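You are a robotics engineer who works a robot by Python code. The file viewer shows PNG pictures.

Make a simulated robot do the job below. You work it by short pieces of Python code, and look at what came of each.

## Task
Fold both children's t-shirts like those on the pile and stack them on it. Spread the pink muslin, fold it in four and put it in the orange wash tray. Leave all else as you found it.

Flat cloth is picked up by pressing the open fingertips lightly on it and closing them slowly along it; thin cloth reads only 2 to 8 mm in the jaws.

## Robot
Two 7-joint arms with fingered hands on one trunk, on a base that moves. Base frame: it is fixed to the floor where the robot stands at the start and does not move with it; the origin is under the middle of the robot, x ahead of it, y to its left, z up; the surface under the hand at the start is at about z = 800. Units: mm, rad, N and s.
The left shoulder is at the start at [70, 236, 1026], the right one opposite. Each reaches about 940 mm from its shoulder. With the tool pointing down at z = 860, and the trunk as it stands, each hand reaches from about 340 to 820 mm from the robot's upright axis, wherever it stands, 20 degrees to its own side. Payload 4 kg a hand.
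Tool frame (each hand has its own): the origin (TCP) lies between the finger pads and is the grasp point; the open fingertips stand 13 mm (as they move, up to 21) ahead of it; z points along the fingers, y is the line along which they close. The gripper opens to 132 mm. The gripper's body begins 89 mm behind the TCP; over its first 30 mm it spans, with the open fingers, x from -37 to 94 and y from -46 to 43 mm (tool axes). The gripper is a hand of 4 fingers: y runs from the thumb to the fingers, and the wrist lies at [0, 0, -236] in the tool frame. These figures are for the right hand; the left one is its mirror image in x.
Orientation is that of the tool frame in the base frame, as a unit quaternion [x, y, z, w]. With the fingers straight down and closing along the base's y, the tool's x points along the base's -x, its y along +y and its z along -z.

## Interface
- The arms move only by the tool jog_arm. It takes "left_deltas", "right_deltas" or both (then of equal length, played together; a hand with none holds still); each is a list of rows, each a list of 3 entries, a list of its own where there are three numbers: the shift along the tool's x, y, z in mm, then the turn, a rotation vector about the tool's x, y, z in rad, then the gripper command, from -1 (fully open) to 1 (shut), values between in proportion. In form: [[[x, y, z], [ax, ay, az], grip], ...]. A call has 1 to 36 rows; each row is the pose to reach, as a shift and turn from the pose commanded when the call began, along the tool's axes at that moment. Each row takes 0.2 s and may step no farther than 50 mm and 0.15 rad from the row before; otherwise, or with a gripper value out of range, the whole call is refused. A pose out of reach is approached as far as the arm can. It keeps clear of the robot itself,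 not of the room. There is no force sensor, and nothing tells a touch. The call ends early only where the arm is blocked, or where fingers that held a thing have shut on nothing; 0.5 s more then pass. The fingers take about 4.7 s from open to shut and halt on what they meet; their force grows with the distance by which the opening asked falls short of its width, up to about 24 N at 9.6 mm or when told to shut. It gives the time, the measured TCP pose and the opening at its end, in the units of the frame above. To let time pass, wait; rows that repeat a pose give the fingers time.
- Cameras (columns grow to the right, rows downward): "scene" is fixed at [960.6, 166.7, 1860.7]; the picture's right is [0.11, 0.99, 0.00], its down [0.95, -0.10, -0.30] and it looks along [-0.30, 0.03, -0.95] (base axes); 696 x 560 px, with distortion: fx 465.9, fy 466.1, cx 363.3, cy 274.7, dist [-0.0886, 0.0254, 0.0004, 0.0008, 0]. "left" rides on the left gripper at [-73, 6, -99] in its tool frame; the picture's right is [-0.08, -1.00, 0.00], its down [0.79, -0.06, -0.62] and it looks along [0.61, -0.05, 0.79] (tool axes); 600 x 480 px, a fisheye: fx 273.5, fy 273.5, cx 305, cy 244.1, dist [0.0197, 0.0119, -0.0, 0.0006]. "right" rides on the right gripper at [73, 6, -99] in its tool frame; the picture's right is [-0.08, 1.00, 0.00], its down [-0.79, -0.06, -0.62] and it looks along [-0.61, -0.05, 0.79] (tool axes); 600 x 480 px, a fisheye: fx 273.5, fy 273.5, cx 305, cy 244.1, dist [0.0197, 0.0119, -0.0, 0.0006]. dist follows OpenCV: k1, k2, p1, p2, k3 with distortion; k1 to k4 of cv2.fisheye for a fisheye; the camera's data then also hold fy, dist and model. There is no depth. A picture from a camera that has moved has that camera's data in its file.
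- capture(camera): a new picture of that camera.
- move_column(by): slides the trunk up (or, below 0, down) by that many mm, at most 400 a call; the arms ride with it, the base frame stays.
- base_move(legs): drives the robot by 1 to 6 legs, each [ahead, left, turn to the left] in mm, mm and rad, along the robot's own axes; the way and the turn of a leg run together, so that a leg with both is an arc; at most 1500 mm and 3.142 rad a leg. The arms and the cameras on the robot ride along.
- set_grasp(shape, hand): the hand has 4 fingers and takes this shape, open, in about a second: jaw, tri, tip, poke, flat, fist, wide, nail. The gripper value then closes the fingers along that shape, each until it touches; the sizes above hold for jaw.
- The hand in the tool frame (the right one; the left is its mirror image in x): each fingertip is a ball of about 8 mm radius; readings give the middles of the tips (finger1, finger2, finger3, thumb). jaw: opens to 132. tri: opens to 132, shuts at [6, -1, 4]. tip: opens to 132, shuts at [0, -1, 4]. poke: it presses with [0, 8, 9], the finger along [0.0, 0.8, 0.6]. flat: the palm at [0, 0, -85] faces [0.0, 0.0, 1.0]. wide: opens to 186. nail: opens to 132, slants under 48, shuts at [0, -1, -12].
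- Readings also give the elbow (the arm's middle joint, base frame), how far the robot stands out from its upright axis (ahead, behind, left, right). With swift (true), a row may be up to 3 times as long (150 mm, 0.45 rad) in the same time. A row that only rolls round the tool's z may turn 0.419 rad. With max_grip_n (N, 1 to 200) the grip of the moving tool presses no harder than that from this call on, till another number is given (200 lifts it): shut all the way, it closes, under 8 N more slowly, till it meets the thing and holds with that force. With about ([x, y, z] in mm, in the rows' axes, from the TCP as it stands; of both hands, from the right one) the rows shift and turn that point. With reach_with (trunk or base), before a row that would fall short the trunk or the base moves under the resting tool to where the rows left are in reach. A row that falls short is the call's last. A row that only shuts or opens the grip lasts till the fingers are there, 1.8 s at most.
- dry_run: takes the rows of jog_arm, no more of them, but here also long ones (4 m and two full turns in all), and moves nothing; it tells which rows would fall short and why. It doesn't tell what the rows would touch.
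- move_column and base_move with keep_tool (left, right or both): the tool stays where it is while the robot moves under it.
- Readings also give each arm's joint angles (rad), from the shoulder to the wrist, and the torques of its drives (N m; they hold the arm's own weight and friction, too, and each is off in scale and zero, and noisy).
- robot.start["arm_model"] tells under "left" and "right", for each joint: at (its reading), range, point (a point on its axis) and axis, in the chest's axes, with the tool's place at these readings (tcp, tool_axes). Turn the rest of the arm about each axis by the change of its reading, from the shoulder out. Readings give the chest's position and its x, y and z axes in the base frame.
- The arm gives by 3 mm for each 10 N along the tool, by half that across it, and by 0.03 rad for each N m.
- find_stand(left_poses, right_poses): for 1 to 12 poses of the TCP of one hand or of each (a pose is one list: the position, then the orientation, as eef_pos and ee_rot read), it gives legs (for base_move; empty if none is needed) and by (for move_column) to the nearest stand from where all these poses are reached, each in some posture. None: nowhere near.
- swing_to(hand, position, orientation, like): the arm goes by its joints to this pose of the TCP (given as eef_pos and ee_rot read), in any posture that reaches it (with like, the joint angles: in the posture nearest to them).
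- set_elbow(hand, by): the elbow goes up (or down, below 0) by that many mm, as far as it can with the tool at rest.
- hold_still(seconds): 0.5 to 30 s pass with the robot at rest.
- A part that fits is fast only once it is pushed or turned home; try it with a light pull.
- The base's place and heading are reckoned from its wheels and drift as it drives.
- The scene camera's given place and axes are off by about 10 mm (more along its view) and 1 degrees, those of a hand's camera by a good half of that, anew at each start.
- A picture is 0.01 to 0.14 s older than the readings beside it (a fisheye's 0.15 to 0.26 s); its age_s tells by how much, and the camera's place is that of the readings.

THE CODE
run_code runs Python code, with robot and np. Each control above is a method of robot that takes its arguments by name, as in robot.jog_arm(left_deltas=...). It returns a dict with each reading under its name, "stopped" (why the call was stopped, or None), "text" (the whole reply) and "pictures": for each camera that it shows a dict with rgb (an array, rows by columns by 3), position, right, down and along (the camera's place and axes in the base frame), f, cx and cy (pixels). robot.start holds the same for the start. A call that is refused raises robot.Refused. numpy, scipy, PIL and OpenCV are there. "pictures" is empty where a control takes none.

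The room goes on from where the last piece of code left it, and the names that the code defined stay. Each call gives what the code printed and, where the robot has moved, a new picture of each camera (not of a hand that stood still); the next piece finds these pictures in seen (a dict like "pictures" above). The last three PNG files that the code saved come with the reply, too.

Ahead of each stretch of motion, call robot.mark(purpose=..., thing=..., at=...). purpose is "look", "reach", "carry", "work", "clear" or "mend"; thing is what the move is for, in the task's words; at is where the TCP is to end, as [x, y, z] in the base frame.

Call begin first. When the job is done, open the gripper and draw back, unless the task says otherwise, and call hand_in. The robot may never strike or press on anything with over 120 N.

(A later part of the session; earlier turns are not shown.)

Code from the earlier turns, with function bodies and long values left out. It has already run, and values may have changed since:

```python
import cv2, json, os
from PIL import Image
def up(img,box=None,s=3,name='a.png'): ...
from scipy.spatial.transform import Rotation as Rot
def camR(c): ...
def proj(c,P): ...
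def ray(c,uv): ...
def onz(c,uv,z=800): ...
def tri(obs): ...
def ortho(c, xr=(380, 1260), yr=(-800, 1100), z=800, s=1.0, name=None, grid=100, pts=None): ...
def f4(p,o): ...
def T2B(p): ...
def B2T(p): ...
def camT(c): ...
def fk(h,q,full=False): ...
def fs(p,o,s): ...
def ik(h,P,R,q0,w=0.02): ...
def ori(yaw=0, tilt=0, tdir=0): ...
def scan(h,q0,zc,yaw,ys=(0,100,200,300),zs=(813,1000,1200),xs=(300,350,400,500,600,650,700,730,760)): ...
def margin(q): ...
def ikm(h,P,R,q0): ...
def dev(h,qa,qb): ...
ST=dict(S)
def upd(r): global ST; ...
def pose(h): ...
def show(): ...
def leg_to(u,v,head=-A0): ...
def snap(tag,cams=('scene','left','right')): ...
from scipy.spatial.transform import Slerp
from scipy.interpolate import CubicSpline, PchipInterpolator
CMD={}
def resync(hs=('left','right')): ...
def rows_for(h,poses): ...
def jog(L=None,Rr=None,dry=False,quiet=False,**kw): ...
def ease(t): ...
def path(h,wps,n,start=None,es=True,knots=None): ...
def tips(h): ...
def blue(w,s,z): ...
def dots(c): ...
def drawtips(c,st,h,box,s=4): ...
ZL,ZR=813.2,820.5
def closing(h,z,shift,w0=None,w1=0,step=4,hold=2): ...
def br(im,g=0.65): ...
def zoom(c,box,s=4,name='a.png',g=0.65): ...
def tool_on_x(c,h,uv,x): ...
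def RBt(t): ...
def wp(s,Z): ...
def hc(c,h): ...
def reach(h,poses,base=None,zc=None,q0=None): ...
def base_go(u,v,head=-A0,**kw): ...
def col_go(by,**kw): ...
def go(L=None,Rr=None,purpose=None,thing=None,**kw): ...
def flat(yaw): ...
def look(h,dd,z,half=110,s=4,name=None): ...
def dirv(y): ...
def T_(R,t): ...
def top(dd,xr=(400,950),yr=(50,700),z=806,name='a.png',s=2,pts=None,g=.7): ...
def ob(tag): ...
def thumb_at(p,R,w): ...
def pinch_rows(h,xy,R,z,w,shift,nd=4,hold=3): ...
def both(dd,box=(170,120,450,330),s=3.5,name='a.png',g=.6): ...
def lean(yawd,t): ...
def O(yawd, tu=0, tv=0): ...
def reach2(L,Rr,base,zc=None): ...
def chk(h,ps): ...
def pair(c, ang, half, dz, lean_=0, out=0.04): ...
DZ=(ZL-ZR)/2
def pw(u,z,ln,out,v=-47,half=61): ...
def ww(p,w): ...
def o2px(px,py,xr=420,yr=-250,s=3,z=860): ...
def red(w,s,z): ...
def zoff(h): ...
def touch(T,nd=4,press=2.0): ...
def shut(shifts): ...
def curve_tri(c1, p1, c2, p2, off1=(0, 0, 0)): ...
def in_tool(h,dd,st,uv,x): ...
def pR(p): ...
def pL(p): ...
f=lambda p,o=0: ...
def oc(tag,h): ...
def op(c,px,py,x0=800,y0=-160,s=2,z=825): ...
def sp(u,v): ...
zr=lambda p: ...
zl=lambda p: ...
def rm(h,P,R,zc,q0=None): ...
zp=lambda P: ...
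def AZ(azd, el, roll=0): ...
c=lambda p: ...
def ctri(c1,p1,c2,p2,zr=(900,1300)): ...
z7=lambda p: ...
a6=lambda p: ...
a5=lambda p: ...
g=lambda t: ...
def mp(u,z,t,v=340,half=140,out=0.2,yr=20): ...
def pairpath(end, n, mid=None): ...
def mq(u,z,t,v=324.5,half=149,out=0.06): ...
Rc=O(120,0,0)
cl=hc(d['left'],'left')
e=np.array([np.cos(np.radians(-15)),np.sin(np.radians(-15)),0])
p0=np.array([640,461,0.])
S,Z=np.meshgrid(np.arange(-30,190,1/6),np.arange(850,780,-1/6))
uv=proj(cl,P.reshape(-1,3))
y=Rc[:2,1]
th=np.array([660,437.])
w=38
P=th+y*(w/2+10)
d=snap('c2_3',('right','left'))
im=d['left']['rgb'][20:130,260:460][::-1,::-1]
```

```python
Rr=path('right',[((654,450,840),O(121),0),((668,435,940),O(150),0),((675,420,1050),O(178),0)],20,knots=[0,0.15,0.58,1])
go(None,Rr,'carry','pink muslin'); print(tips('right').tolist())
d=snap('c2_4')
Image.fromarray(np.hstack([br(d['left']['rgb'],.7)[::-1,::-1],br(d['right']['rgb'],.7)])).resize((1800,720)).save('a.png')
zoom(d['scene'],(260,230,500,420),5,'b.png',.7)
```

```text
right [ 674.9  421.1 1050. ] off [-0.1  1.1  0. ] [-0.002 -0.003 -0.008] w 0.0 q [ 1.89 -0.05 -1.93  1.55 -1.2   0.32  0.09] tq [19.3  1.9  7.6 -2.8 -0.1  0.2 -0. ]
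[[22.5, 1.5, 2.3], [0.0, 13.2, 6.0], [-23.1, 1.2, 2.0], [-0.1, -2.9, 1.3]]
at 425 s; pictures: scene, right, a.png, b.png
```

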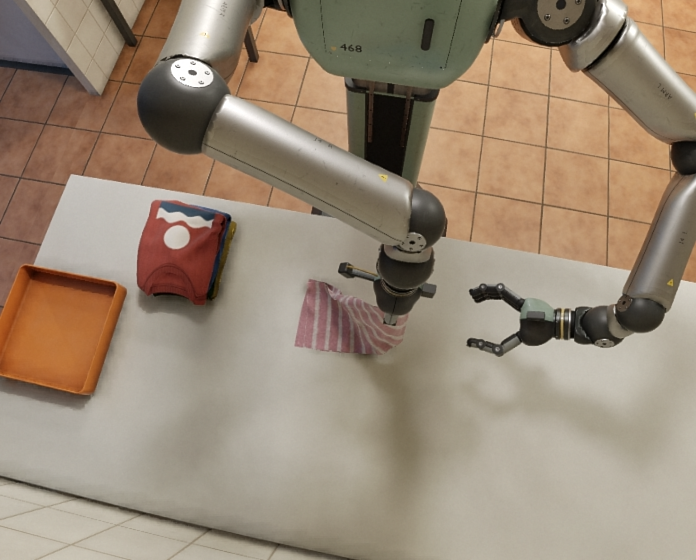

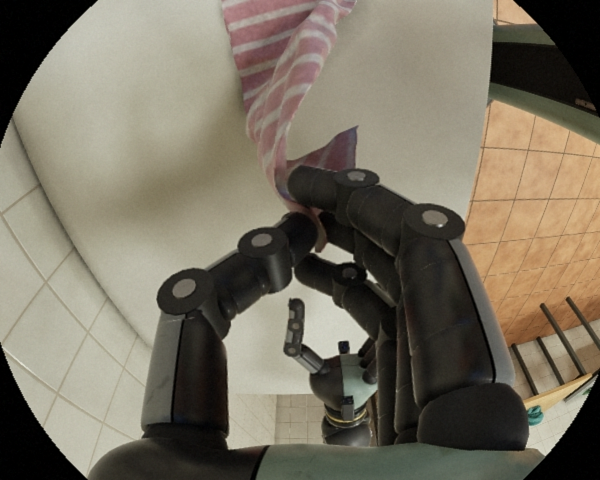

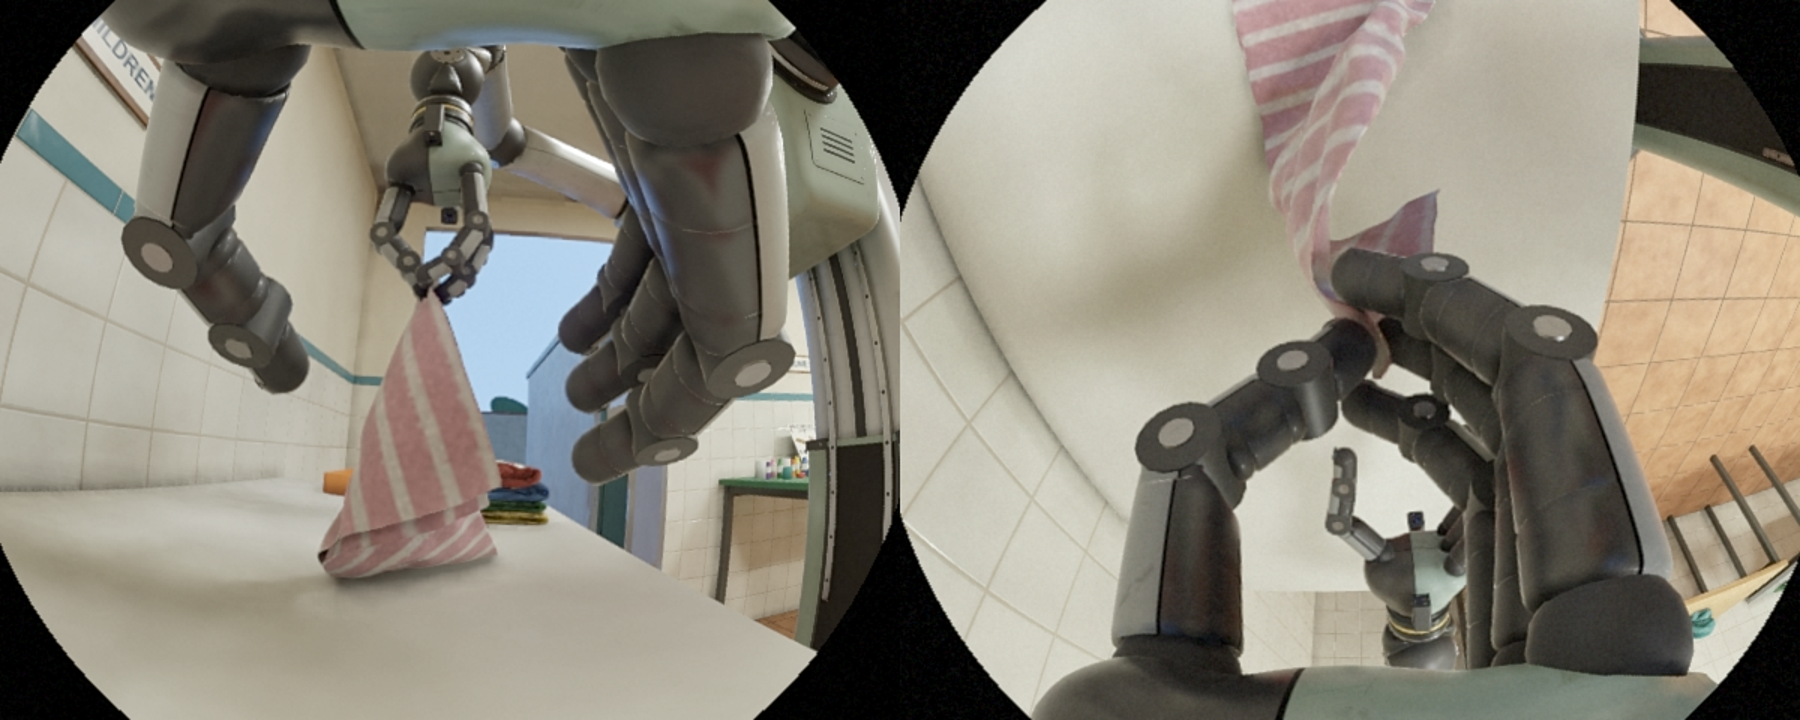

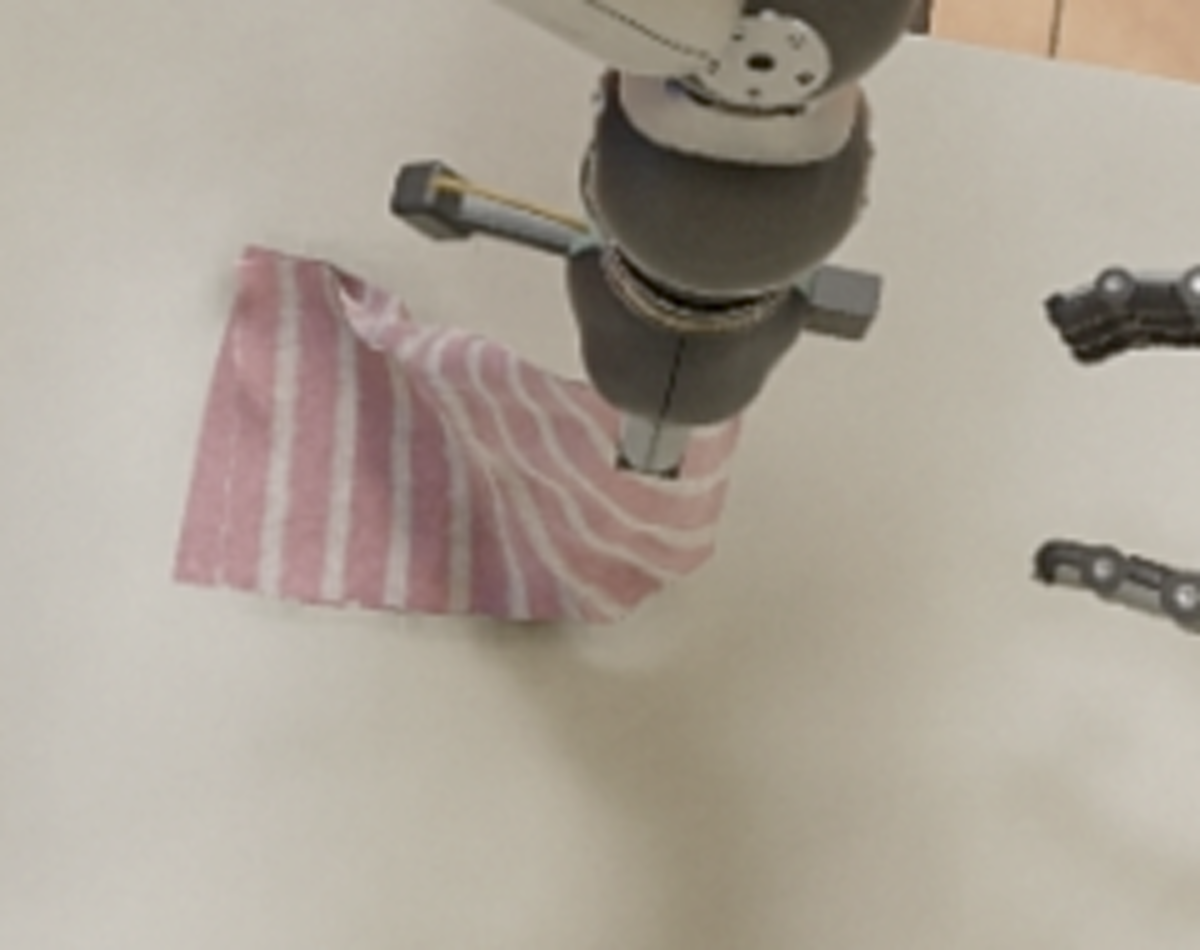

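```python
zoom(d['left'],(240,80,400,300),5,'a.png',.6)
zoom(d['right'],(230,80,400,260),6,'b.png',.55)
```

```text
at 425 s; pictures: a.png, b.png
```

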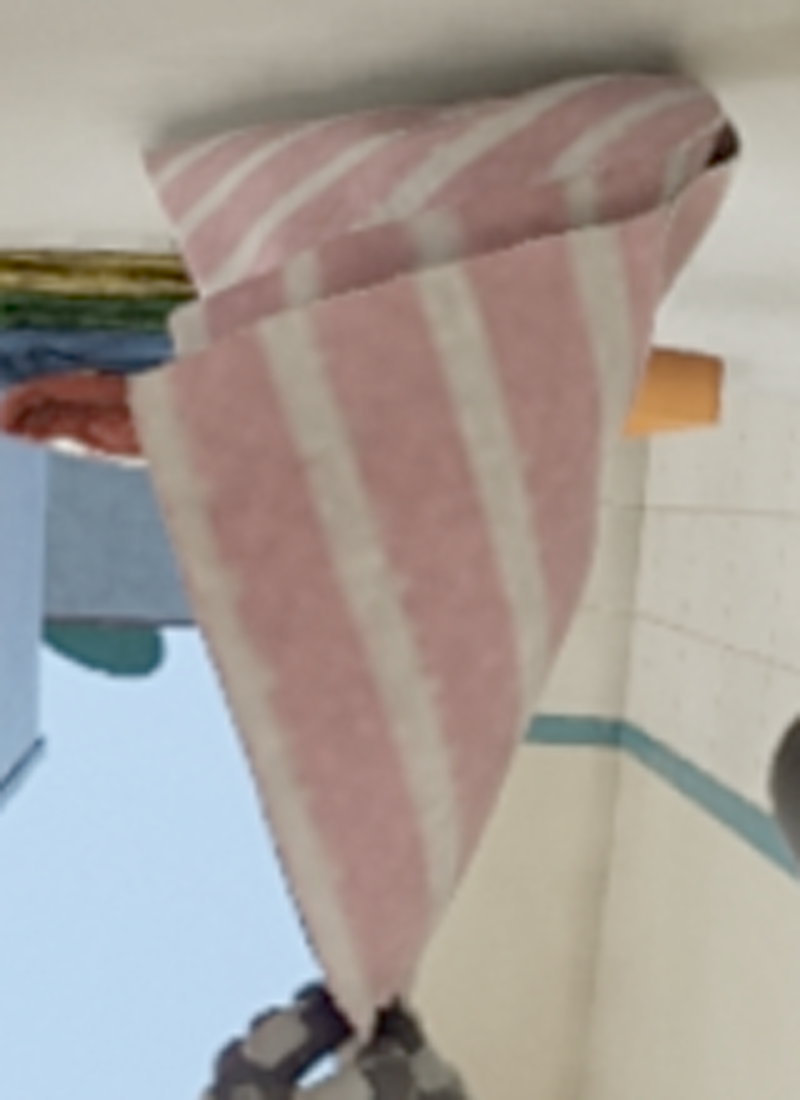

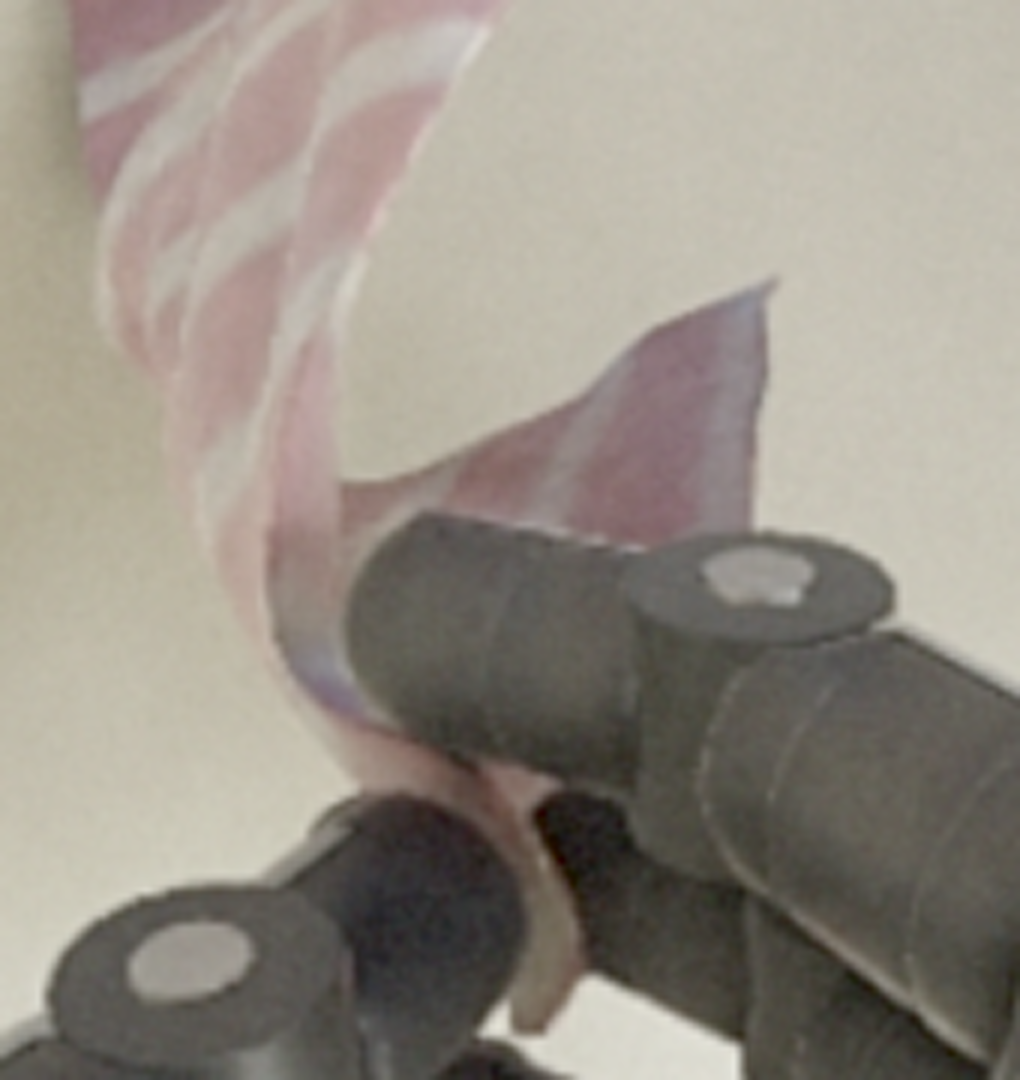

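```python
cl=hc(d['left'],'left'); cr=hc(d['right'],'right'); cs=camT(d['scene']); cs={**cs,'position':cs['position']+np.array([8,-26,0])}
cl2={**cl,'position':cl['position']+np.array([0,0,7.3])}   # left camera in the right hand's heights
Lp=lambda x,y:(240+x/5,80+y/5); Rp=lambda x,y:(230+x/6,80+y/6); Sp=lambda x,y:(260+x/5,230+y/5)
print('pinch',proj(cl2,[B2T(pose('right')[0])+np.array([-5,0,-4])]),Lp(365,1040))
print('inner corner',tri([(cl2,[Lp(168,315)]),(cr,[Rp(777,278)])]))
print('inner stripe1',tri([(cl2,[Lp(300,252)]),(cr,[Rp(628,352)])]))
print('inner stripe2',tri([(cl2,[Lp(435,210)]),(cr,[Rp(455,465)])]))
# outer layer: its lower edge in the left picture against its outline in the scene picture
print(ctri(cl2,[Lp(128,378),Lp(280,315),Lp(440,266),Lp(590,228)],cs,[Sp(745,380),Sp(740,425),Sp(728,490),Sp(712,555),Sp(670,585)],zr=(850,930)))
print(tri([(cl2,[Lp(280,315)]),(cs,[Sp(738,425)])]),tri([(cl2,[Lp(440,266)]),(cs,[Sp(728,482)])]),tri([(cl2,[Lp(590,228)]),(cs,[Sp(712,540)])]))
for v in (400,420,440,460):
    r=ray(cl2,[Lp(128,378)])[0]; p=cl2['position']+r*(v-cl2['position'][1])/r[1]; print(v,p.round(1),np.linalg.norm(p-B2T(pose('right')[0])).round(1),((proj(cr,[p])[0]-[230,80])*6).round(),((proj(cs,[p])[0]-[260,230])*5).round())
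```

```text
pinch [[314.14438819 288.17607837]] (313.0, 288.0)
inner corner (array([618.79009784, 418.034847  , 887.04201805]), [3.0, 3.0])
inner stripe1 (array([644.37265484, 432.02140705, 874.74243542]), [1.6, 1.6])
inner stripe2 (array([672.75799133, 451.36784729, 868.35175421]), [5.2, 5.2])
[[613.5 462.5 904.8  11.1]
 [640.1 461.  891.8   0.1]
 [668.2 461.8 880.7   0.2]
 [695.5 460.7 870.4   0.1]]
(array([646.81135386, 460.68532672, 890.16350039]), [6.9, 6.9]) (array([672.50403463, 460.41364852, 879.5194169 ]), [4.2, 4.2]) (array([698.43150548, 458.1066194 , 869.32547793]), [2.4, 2.4])
400 [605.9 400.  900.1] 166.3 [890. 182.] [617. 287.]
420 [608.4 420.  901.6] 162.6 [879. 310.] [663. 300.]
440 [610.8 440.  903.1] 161.3 [868. 434.] [708. 312.]
460 [613.2 460.  904.6] 162.6 [855. 553.] [754. 325.]
at 425 s; pictures: none, as the robot has not moved
```

```python
for az in (-40,-20,0,15):
    for el in (0.4,0.7):
        R=AZ(az,el); z=R[:,2]; G=np.array([640,440,909.])
        print(az,el,end=' '); reach('left',[((620,540,930),AZ(-60,.45)),(G-z*70,R),(G,R)])
print([j['range'] for j in robot.start['arm_model']['left']['joints']] if 'joints' in robot.start['arm_model']['left'] else robot.start['arm_model']['left'].keys())
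```

```text
-40 0.4 left [(0.0, 0.52), (0.0, 0.28), (0.0, 0.43)]
-40 0.7 left [(0.0, 0.52), (0.0, 0.12), (0.0, 0.32)]
-20 0.4 left [(0.0, 0.52), (0.0, 0.23), (0.0, 0.4)]
-20 0.7 left [(0.0, 0.52), (0.0, 0.07), (0.0, 0.28)]
0 0.4 left [(0.0, 0.52), (0.0, 0.3), (0.0, 0.46)]
0 0.7 left [(0.0, 0.52), (0.0, 0.14), (0.0, 0.35)]
15 0.4 left [(0.0, 0.52), (0.0, 0.37), (0.0, 0.4)]
15 0.7 left [(0.0, 0.52), (0.0, 0.04), (0.0, 0.25)]
dict_keys(['at', 'range', 'point', 'axis', 'slides', 'tcp', 'tool_axes'])
at 425 s; pictures: none, as the robot has not moved
```

```python
RG_=AZ(3,0.42); G=np.array([640,440,909.]); pre=G-RG_[:,2]*58
L=path('left',[((603,515,938),AZ(-48,.42),88),(pre,RG_,92)],16)
tp=np.array([[p+R@np.array(t) for t in ([23,w/2+8,5],[-23,w/2+8,5],[0,-w/2-10,4])] for p,R,w in L]); print(tp[1::2].round(0).reshape(-1,9))
reach2(L[3::4],[CMD['right']]*4,B2T([*ST['robot x, y, heading'][:2],0])[:2])
go(L,None,'reach','pink muslin')
d=snap('c2_5')
Image.fromarray(np.hstack([br(d['left']['rgb'],.7)[::-1,::-1],br(d['right']['rgb'],.7)])).resize((1800,720)).save('a.png')
zoom(d['scene'],(260,200,500,390),5,'b.png',.7)
```

```text
[[594. 560. 959. 592. 578. 917. 692. 581. 938.]
 [584. 533. 958. 578. 551. 916. 678. 572. 938.]
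 [575. 501. 958. 566. 517. 916. 661. 560. 937.]
 [574. 467. 957. 561. 481. 915. 644. 547. 936.]
 [580. 436. 956. 564. 445. 914. 626. 533. 935.]
 [589. 411. 954. 571. 416. 912. 608. 518. 933.]
 [598. 393. 953. 579. 395. 911. 595. 503. 932.]
 [604. 384. 952. 585. 383. 910. 588. 493. 931.]]
 left e0.0 m0.70 j7 -0.9 right e0.0 m0.30 j7 0.1 gap 250.0
 left e0.0 m0.34 j7 -0.8 right e0.0 m0.30 j7 0.1 gap 227.0
 left e0.0 m0.23 j7 -1.4 right e0.0 m0.30 j7 0.1 gap 213.0
 left e0.0 m0.33 j7 -1.8 right e0.0 m0.30 j7 0.1 gap 210.0
left [587.8 438.8 932.7] off [0.7 1.6 0. ] [ 0.003 -0.004  0.   ] w 91.1 q [-0.32  0.36 -1.1   2.17  1.23 -0.35 -1.76] tq [ 0.7 -1.6  0.9  6.6 -0.3  1.2 -0. ]
at 431 s; pictures: scene, left, a.png, b.png
```

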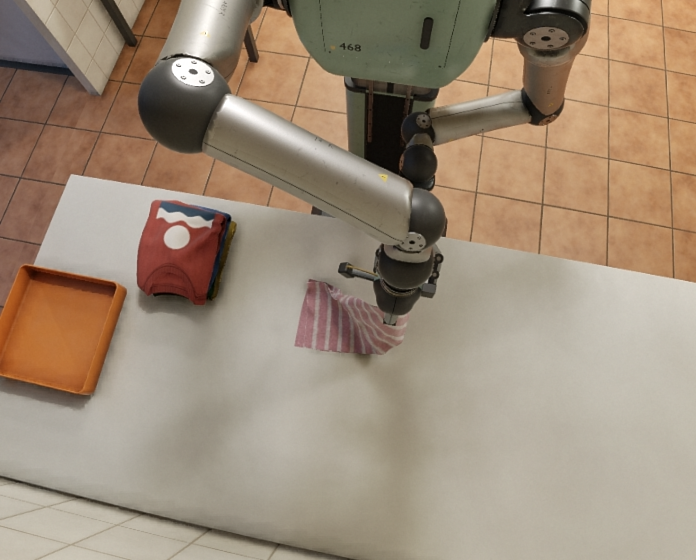

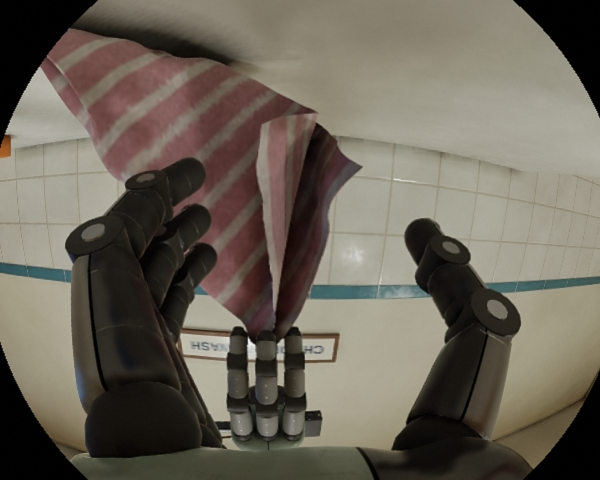

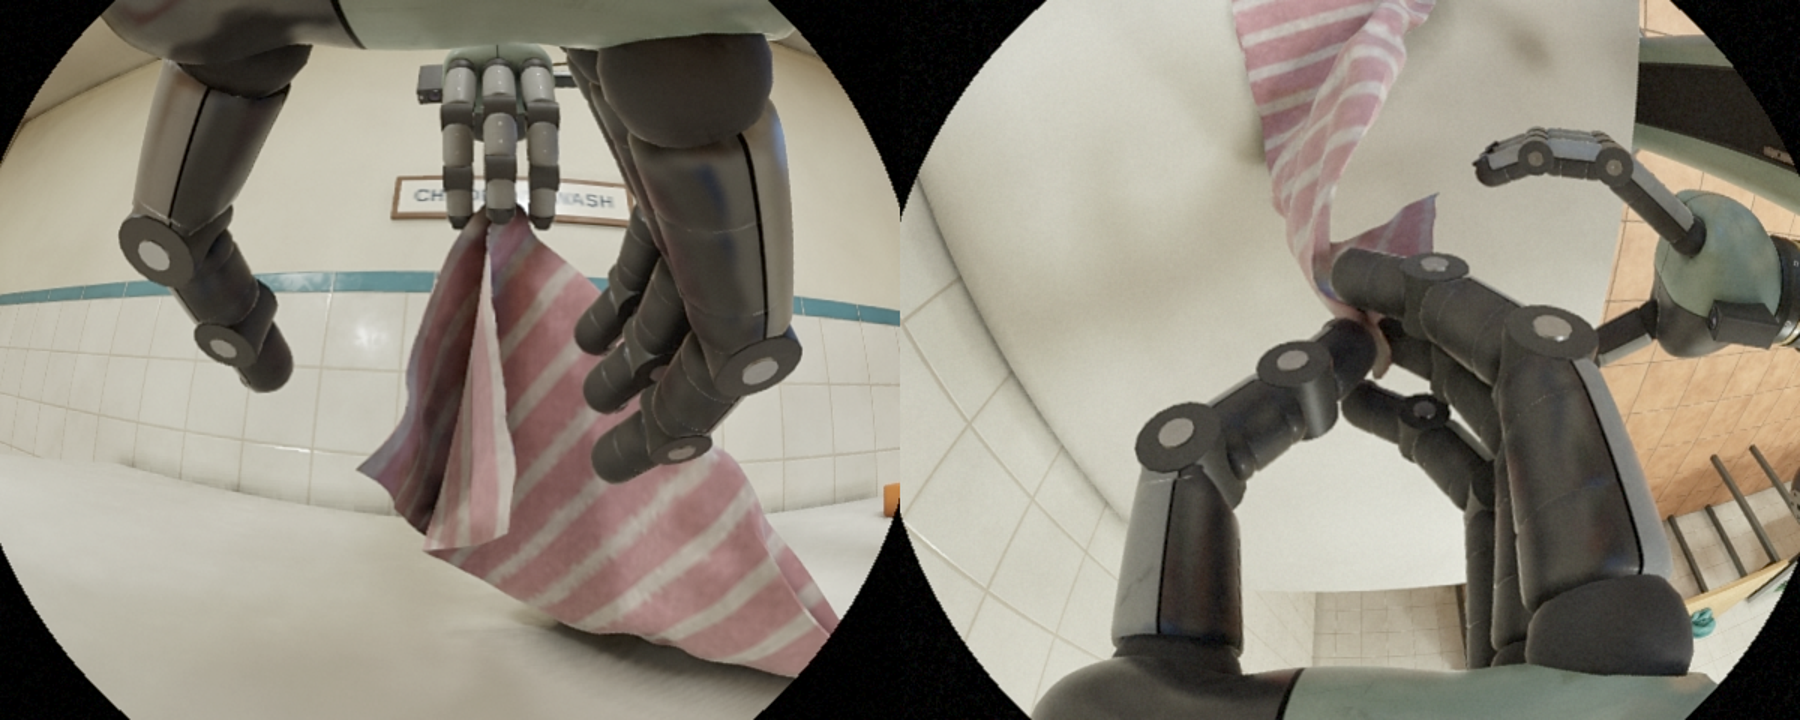

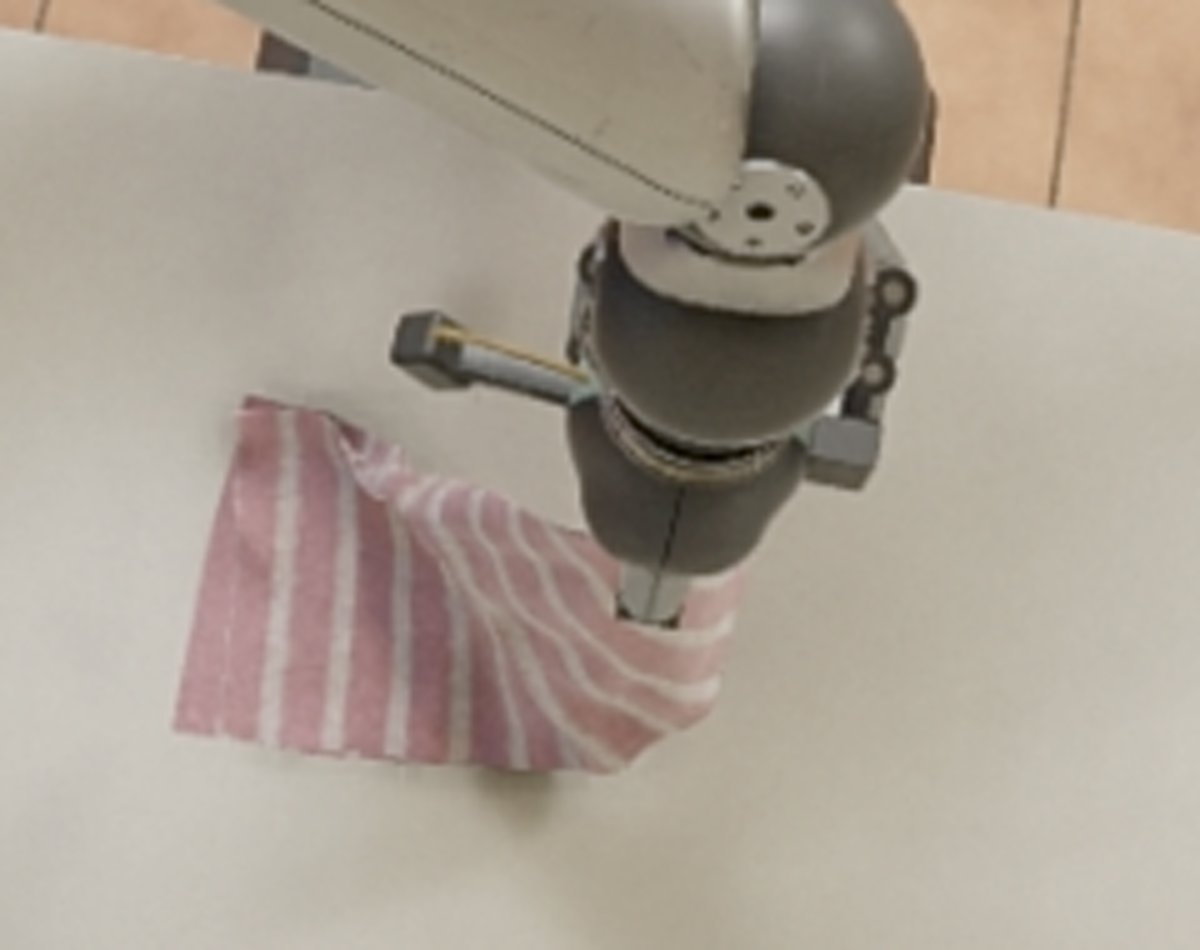

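```python
cl5=hc(d['left'],'left')
zoom(d['left'],(230,90,390,260),6,'a.png',.55)
print('outer',tri([(cl,[Lp(128,378)]),(cl5,[(361.5,167)])]))
print('inner',tri([(cl,[Lp(168,315)]),(cl5,[(261,125)])]))
print(ctri(cl,[Lp(175,520),Lp(235,740)],cl5,[(361,167),(340,187),(329,210),(327,240),(312,285)],zr=(880,1000)))
```

```text
outer (array([614.46476731, 469.35178528, 899.27917463]), [1.2, 1.2])
inner (array([615.55841382, 413.54022272, 880.75983541]), [1.1, 1.1])
[[623.  455.9 923.1   0.1]
 [636.3 453.5 964.5   0.2]]
at 431 s; pictures: a.png
```

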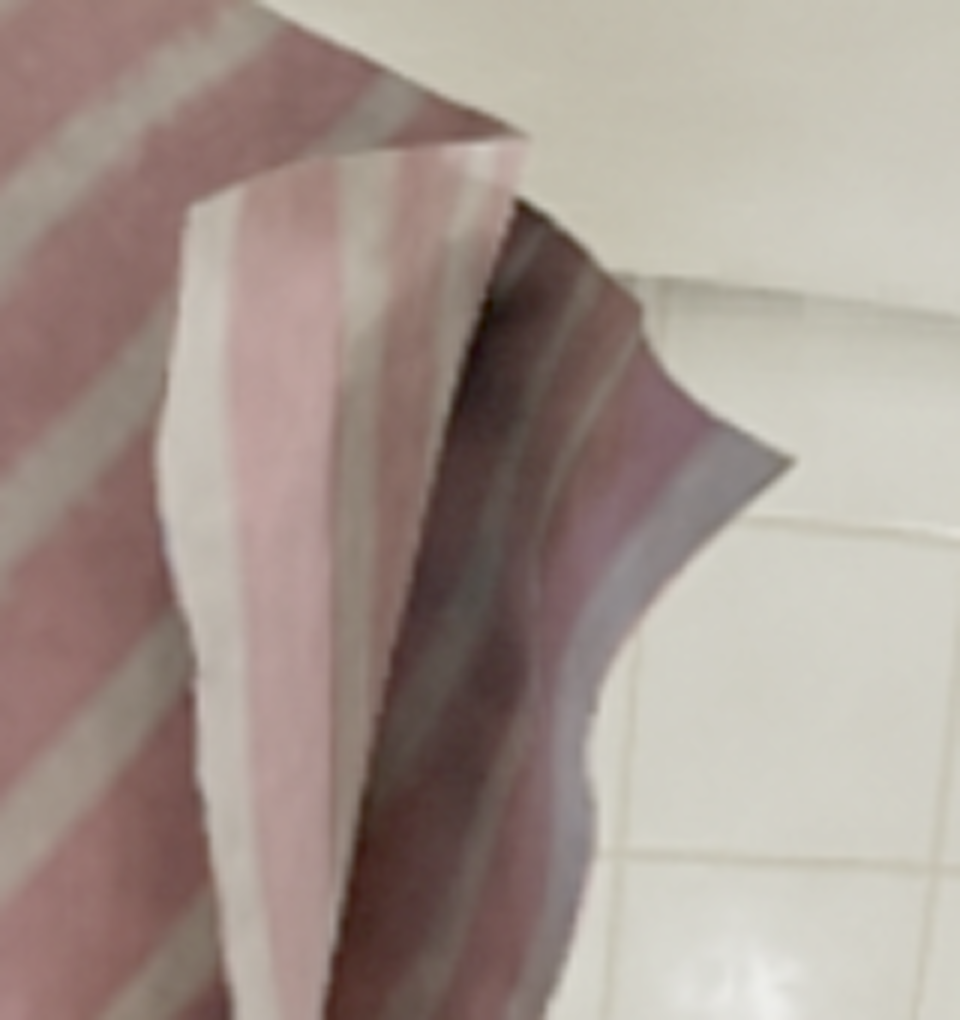

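```python
G=np.array([640,438,903.])
L=path('left',[(G,RG_,80)],6)
L=[(p,R,w) for (p,R,_),w in zip(L,(92,92,92,88,83,78))]
L+=[(G,RG_,w) for w in np.r_[np.arange(72.5,0,-5.5),0,0,0]]
go(L,None,'reach','pink muslin'); print(tips('left').tolist())
d=snap('c2_6')
both(d,box=(170,100,450,330),s=3)
```

```text
left [639.5 438.5 903. ] off [-0.5  0.5  0. ] [ 0.004  0.001 -0.003] w 3.0 q [-0.21  0.34 -1.02  2.02  1.12 -0.43 -1.63] tq [ 2.3 -1.8  1.9  7.1  0.1  1.  -0.1]
[[-23.3, 2.5, 1.8], [-0.1, 12.3, 5.8], [23.6, 4.2, 2.8], [-0.3, -4.4, 0.1]]
at 440 s; pictures: scene, left, a.png
```

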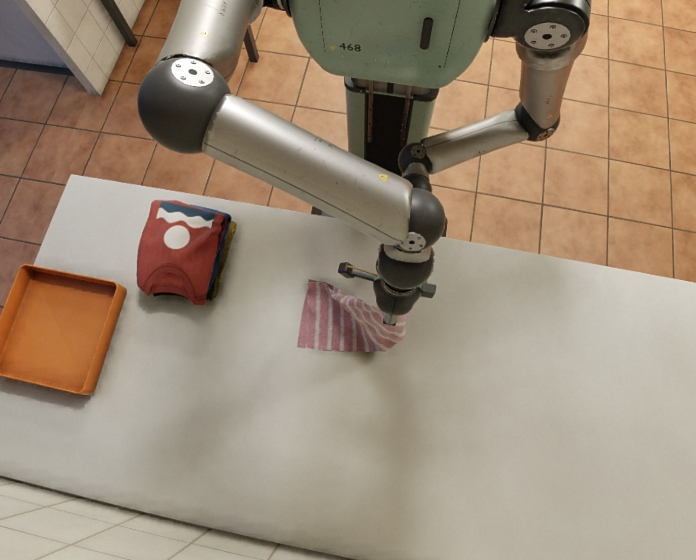

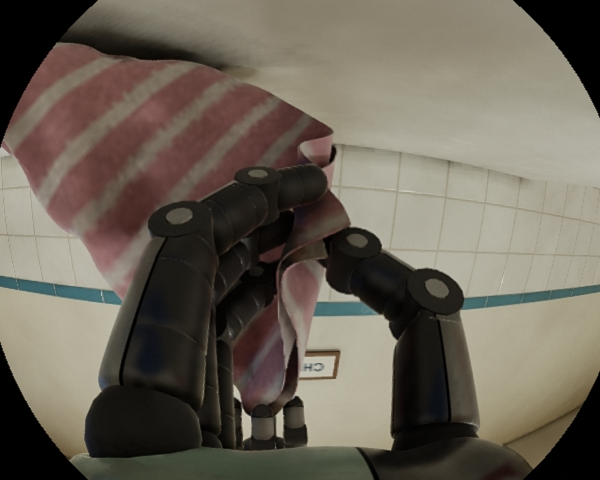

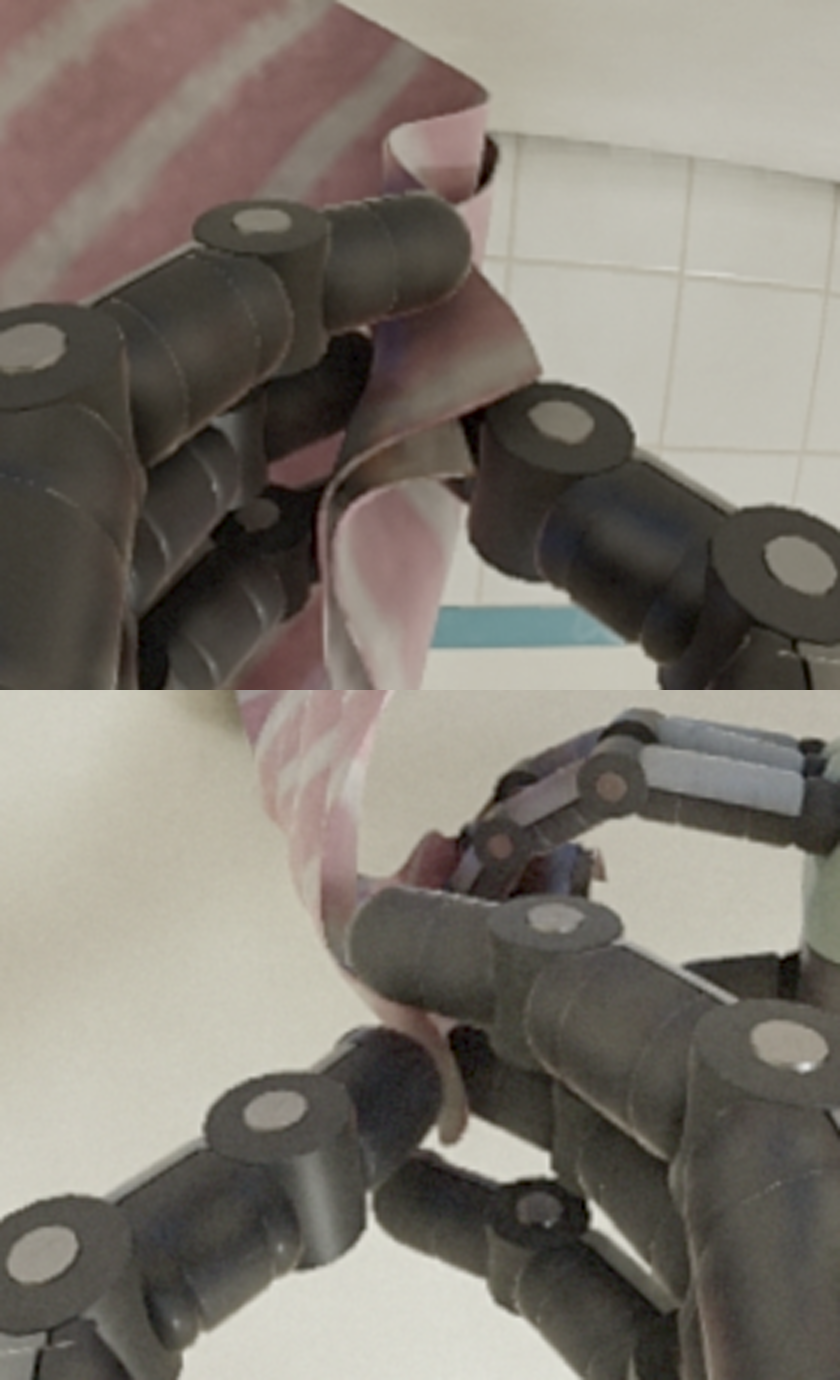

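```python
def sp(u,z,t,v=338,half=68,oL=0.05,oR=0.35): return [(np.array([u,v+half,z+DZ]),O(180,-t,oL),0),(np.array([u,v-half,z-DZ]),O(180,-t,-oR),0)]
end=sp(625,1160,0.25)
L,Rr=pairpath(end,26)
b=B2T([*ST['robot x, y, heading'][:2],0])[:2]
reach2(L[1::3],Rr[1::3],b)
print([round(float(np.linalg.norm(a[0]-c[0])),0) for a,c in zip(L,Rr)][::3])
r=robot.dry_run(left_deltas=rows_for('left',L),right_deltas=rows_for('right',Rr)); print(r['text'][:300])
for u,z,t in ((625,1135,.25),(720,1060,.25),(815,975,.3),(720,890,.35),(645,830,.45)):
    p=sp(u,z,t); reach2([p[0]],[p[1]],b)
```

```text
left e0.0 m0.44 j7 -1.7 right e0.0 m0.34 j7 0.1 gap 200.0
 left e0.0 m0.32 j7 -1.9 right e0.0 m0.40 j7 0.1 gap 190.0
 left e0.0 m0.19 j7 -2.1 right e0.0 m0.42 j7 0.2 gap 178.0
 left e0.1 m0.08 j7 -2.9 right e0.0 m0.43 j7 0.2 gap 167.0
 left e0.1 m0.02 j7 -2.1 right e0.0 m0.43 j7 0.2 gap 160.0
 left e0.0 m0.03 j7 -2.3 right e0.0 m0.34 j7 0.1 gap 157.0
 left e49.8 m0.02 j7 -2.5 right e0.0 m0.26 j7 0.1 gap 169.0
 left e91.5 m0.02 j7 -2.6 right e0.0 m0.20 j7 0.1 gap 177.0
 left e117.1 m0.02 j7 -2.7 right e0.0 m0.17 j7 0.1 gap 181.0
[151.0, 147.0, 140.0, 134.0, 130.0, 129.0, 131.0, 134.0, 136.0]
left hand would fall short: row 12, 13, 14, 15, 16, 17, 18, 19, 20, 21, 22, 23, 24, 25, 26 (row 12: joint 5, 7 at its end (1 is at the shoulder); short by 10.0 mm and 0.07 rad; the last pose is in reach with the trunk moved by -300.0 mm; with reach_with the robot looks for a place from which the row
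 left e101.4 m0.02 j7 -2.7 right e0.0 m0.16 j7 0.1 gap 177.0
 left e37.3 m0.02 j7 -2.8 right e0.0 m0.46 j7 -0.3 gap 161.0
 left e0.0 m0.21 j7 -2.4 right e0.0 m0.52 j7 -0.6 gap 159.0
 left e0.0 m0.38 j7 -2.1 right e0.0 m0.59 j7 -0.8 gap 159.0
 left e0.0 m0.60 j7 -1.5 right e0.0 m0.54 j7 -1.3 gap 159.0
at 440 s; pictures: scene
```

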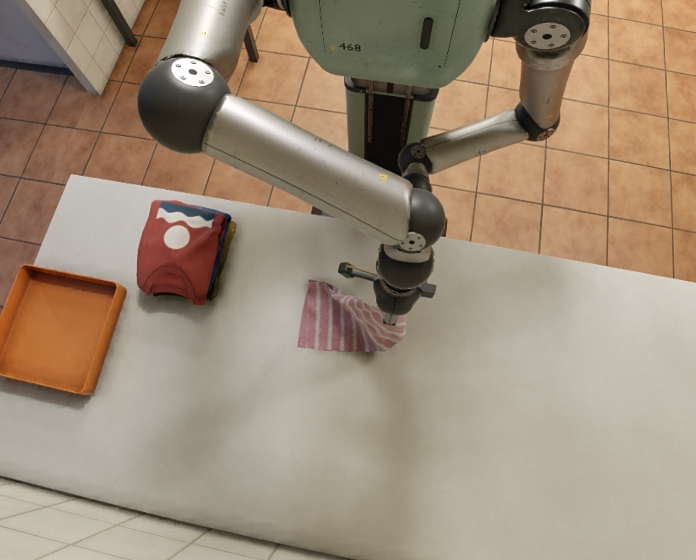

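```python
def swing(end,n,viaR,kn,cvia,evia,dip=12):
    PL,RL=CMD['left']; PR,RR=CMD['right']; c0=(PL+PR)/2; e0=PL-PR; c1=(end[0][0]+end[1][0])/2; e1=end[0][0]-end[1][0]
    l0,l1=np.linalg.norm(e0),np.linalg.norm(e1)
    fc=PchipInterpolator(kn,[c0]+cvia+[c1],axis=0); fe=PchipInterpolator(kn,[e0/l0]+evia+[e1/l1],axis=0)
    from scipy.spatial.transform import RotationSpline
    sl=RotationSpline(kn,Rot.from_matrix([RL]+viaR+[end[0][1]])); sr=Slerp([0,1],Rot.from_matrix([RR,end[1][1]])); L=[];Rr=[]
    for i in range(1,n+1):
        t=i/n; t=min(1,0.5*t+0.5*ease(t)); e=fe(t); e=e/np.linalg.norm(e)*(l0+(l1-l0)*t-dip*np.sin(np.pi*t)); c=fc(t)
        L.append((c+e/2,sl(t).as_matrix(),0)); Rr.append((c-e/2,sr(t).as_matrix(),0))
    return L,Rr
L,Rr=swing(end,32,[AZ(-45,.42),AZ(-80,.62)],[0,0.27,0.52,1],[np.array([655,435,985.]),np.array([655,430,1010.])],[np.array([-.2,.35,-.92]),np.array([-.1,.65,-.75])])
reach2(L[1::3],Rr[1::3],b)
r=robot.dry_run(left_deltas=rows_for('left',L),right_deltas=rows_for('right',Rr)); print(r['text'][:400])
print(max((Rot.from_matrix(a[1].T@c[1])).magnitude() for a,c in zip(L,L[1:])))
```

```text
left e0.0 m0.45 j7 -1.6 right e0.0 m0.32 j7 0.1 gap 202.0
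 left e0.0 m0.39 j7 -1.3 right e0.0 m0.35 j7 0.1 gap 200.0
 left e0.0 m0.39 j7 -1.0 right e0.0 m0.40 j7 0.1 gap 198.0
 left e0.0 m0.45 j7 -0.8 right e0.0 m0.42 j7 0.1 gap 196.0
 left e0.0 m0.54 j7 -0.8 right e0.0 m0.43 j7 0.1 gap 194.0
 left e0.0 m0.58 j7 -0.8 right e0.0 m0.44 j7 0.2 gap 189.0
 left e0.0 m0.49 j7 -0.7 right e0.0 m0.45 j7 0.1 gap 183.0
 left e0.0 m0.35 j7 -0.4 right e0.0 m0.40 j7 0.1 gap 176.0
 left e0.0 m0.25 j7 -0.1 right e0.0 m0.30 j7 0.1 gap 169.0
 left e0.0 m0.22 j7 0.1 right e0.0 m0.22 j7 0.1 gap 163.0
 left e0.0 m0.25 j7 0.2 right e0.0 m0.17 j7 0.1 gap 159.0
every row is in reach
left fingertips at the last pose, as now bent (base frame): [[719.0, 234.0, 1153.0], [704.0, 214.0, 1147.0], [704.0, 190.0, 1153.0], [718.0, 211.0, 1157.0]]
right fingertips at the last pose, as now bent (base frame): [[669.0, 63.0, 1153.0], [665.0, 88.0, 1155.0], [680.0, 104.0, 1169.0], [678.0, 82.0, 1163.0]]
0.1093860957968317
at 440 s; pictures: scene
```

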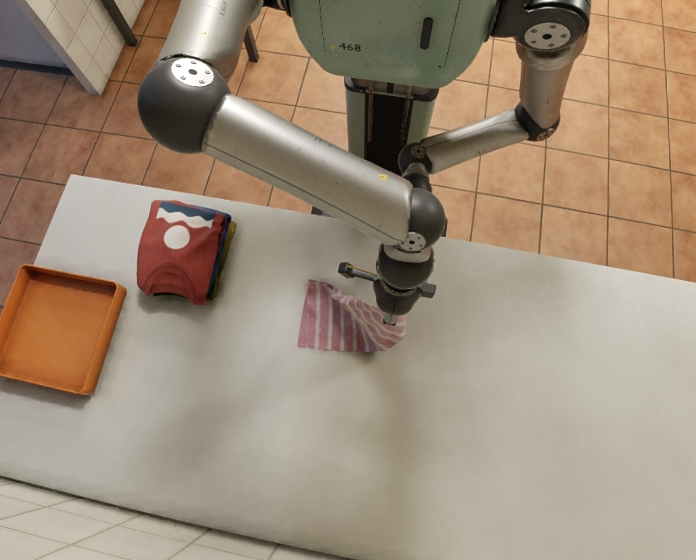

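```python
go(L,Rr,'carry','pink muslin'); print(tips('left').tolist(),tips('right').tolist())
d=snap('c2_7')
Image.fromarray(np.hstack([br(d['left']['rgb'],.7),br(d['right']['rgb'],.7)])).resize((1800,720)).save('a.png')
zoom(d['scene'],(230,210,470,400),5,'b.png',.7)
```

```text
left [ 624.4  404.5 1156.7] off [-0.6 -1.5  0.4] [ 0.005 -0.002 -0.   ] w 0.0 q [ 2.    0.45 -1.62  2.25 -1.44  0.13  0.23] tq [15.   0.2  9.  -4.3 -0.3 -0.1 -0.1]
right [ 623.3  270.  1163.5] off [-1.7 -0.  -0.2] [ 0.001  0.002 -0.005] w 0.0 q [ 2.11  0.77 -1.8   2.39 -1.06  0.09  0.13] tq [13.8 -2.7  6.9 -3.   0.6 -0.2 -0. ]
[[-22.7, 1.0, 1.5], [0.0, 13.0, 5.7], [22.9, 2.8, 2.6], [0.9, -3.2, 1.1]] [[23.2, -0.5, 2.4], [0.3, 13.5, 6.8], [-22.6, -0.6, 2.1], [-0.1, -2.9, 1.3]]
at 448 s; pictures: scene, right, left, a.png, b.png
```

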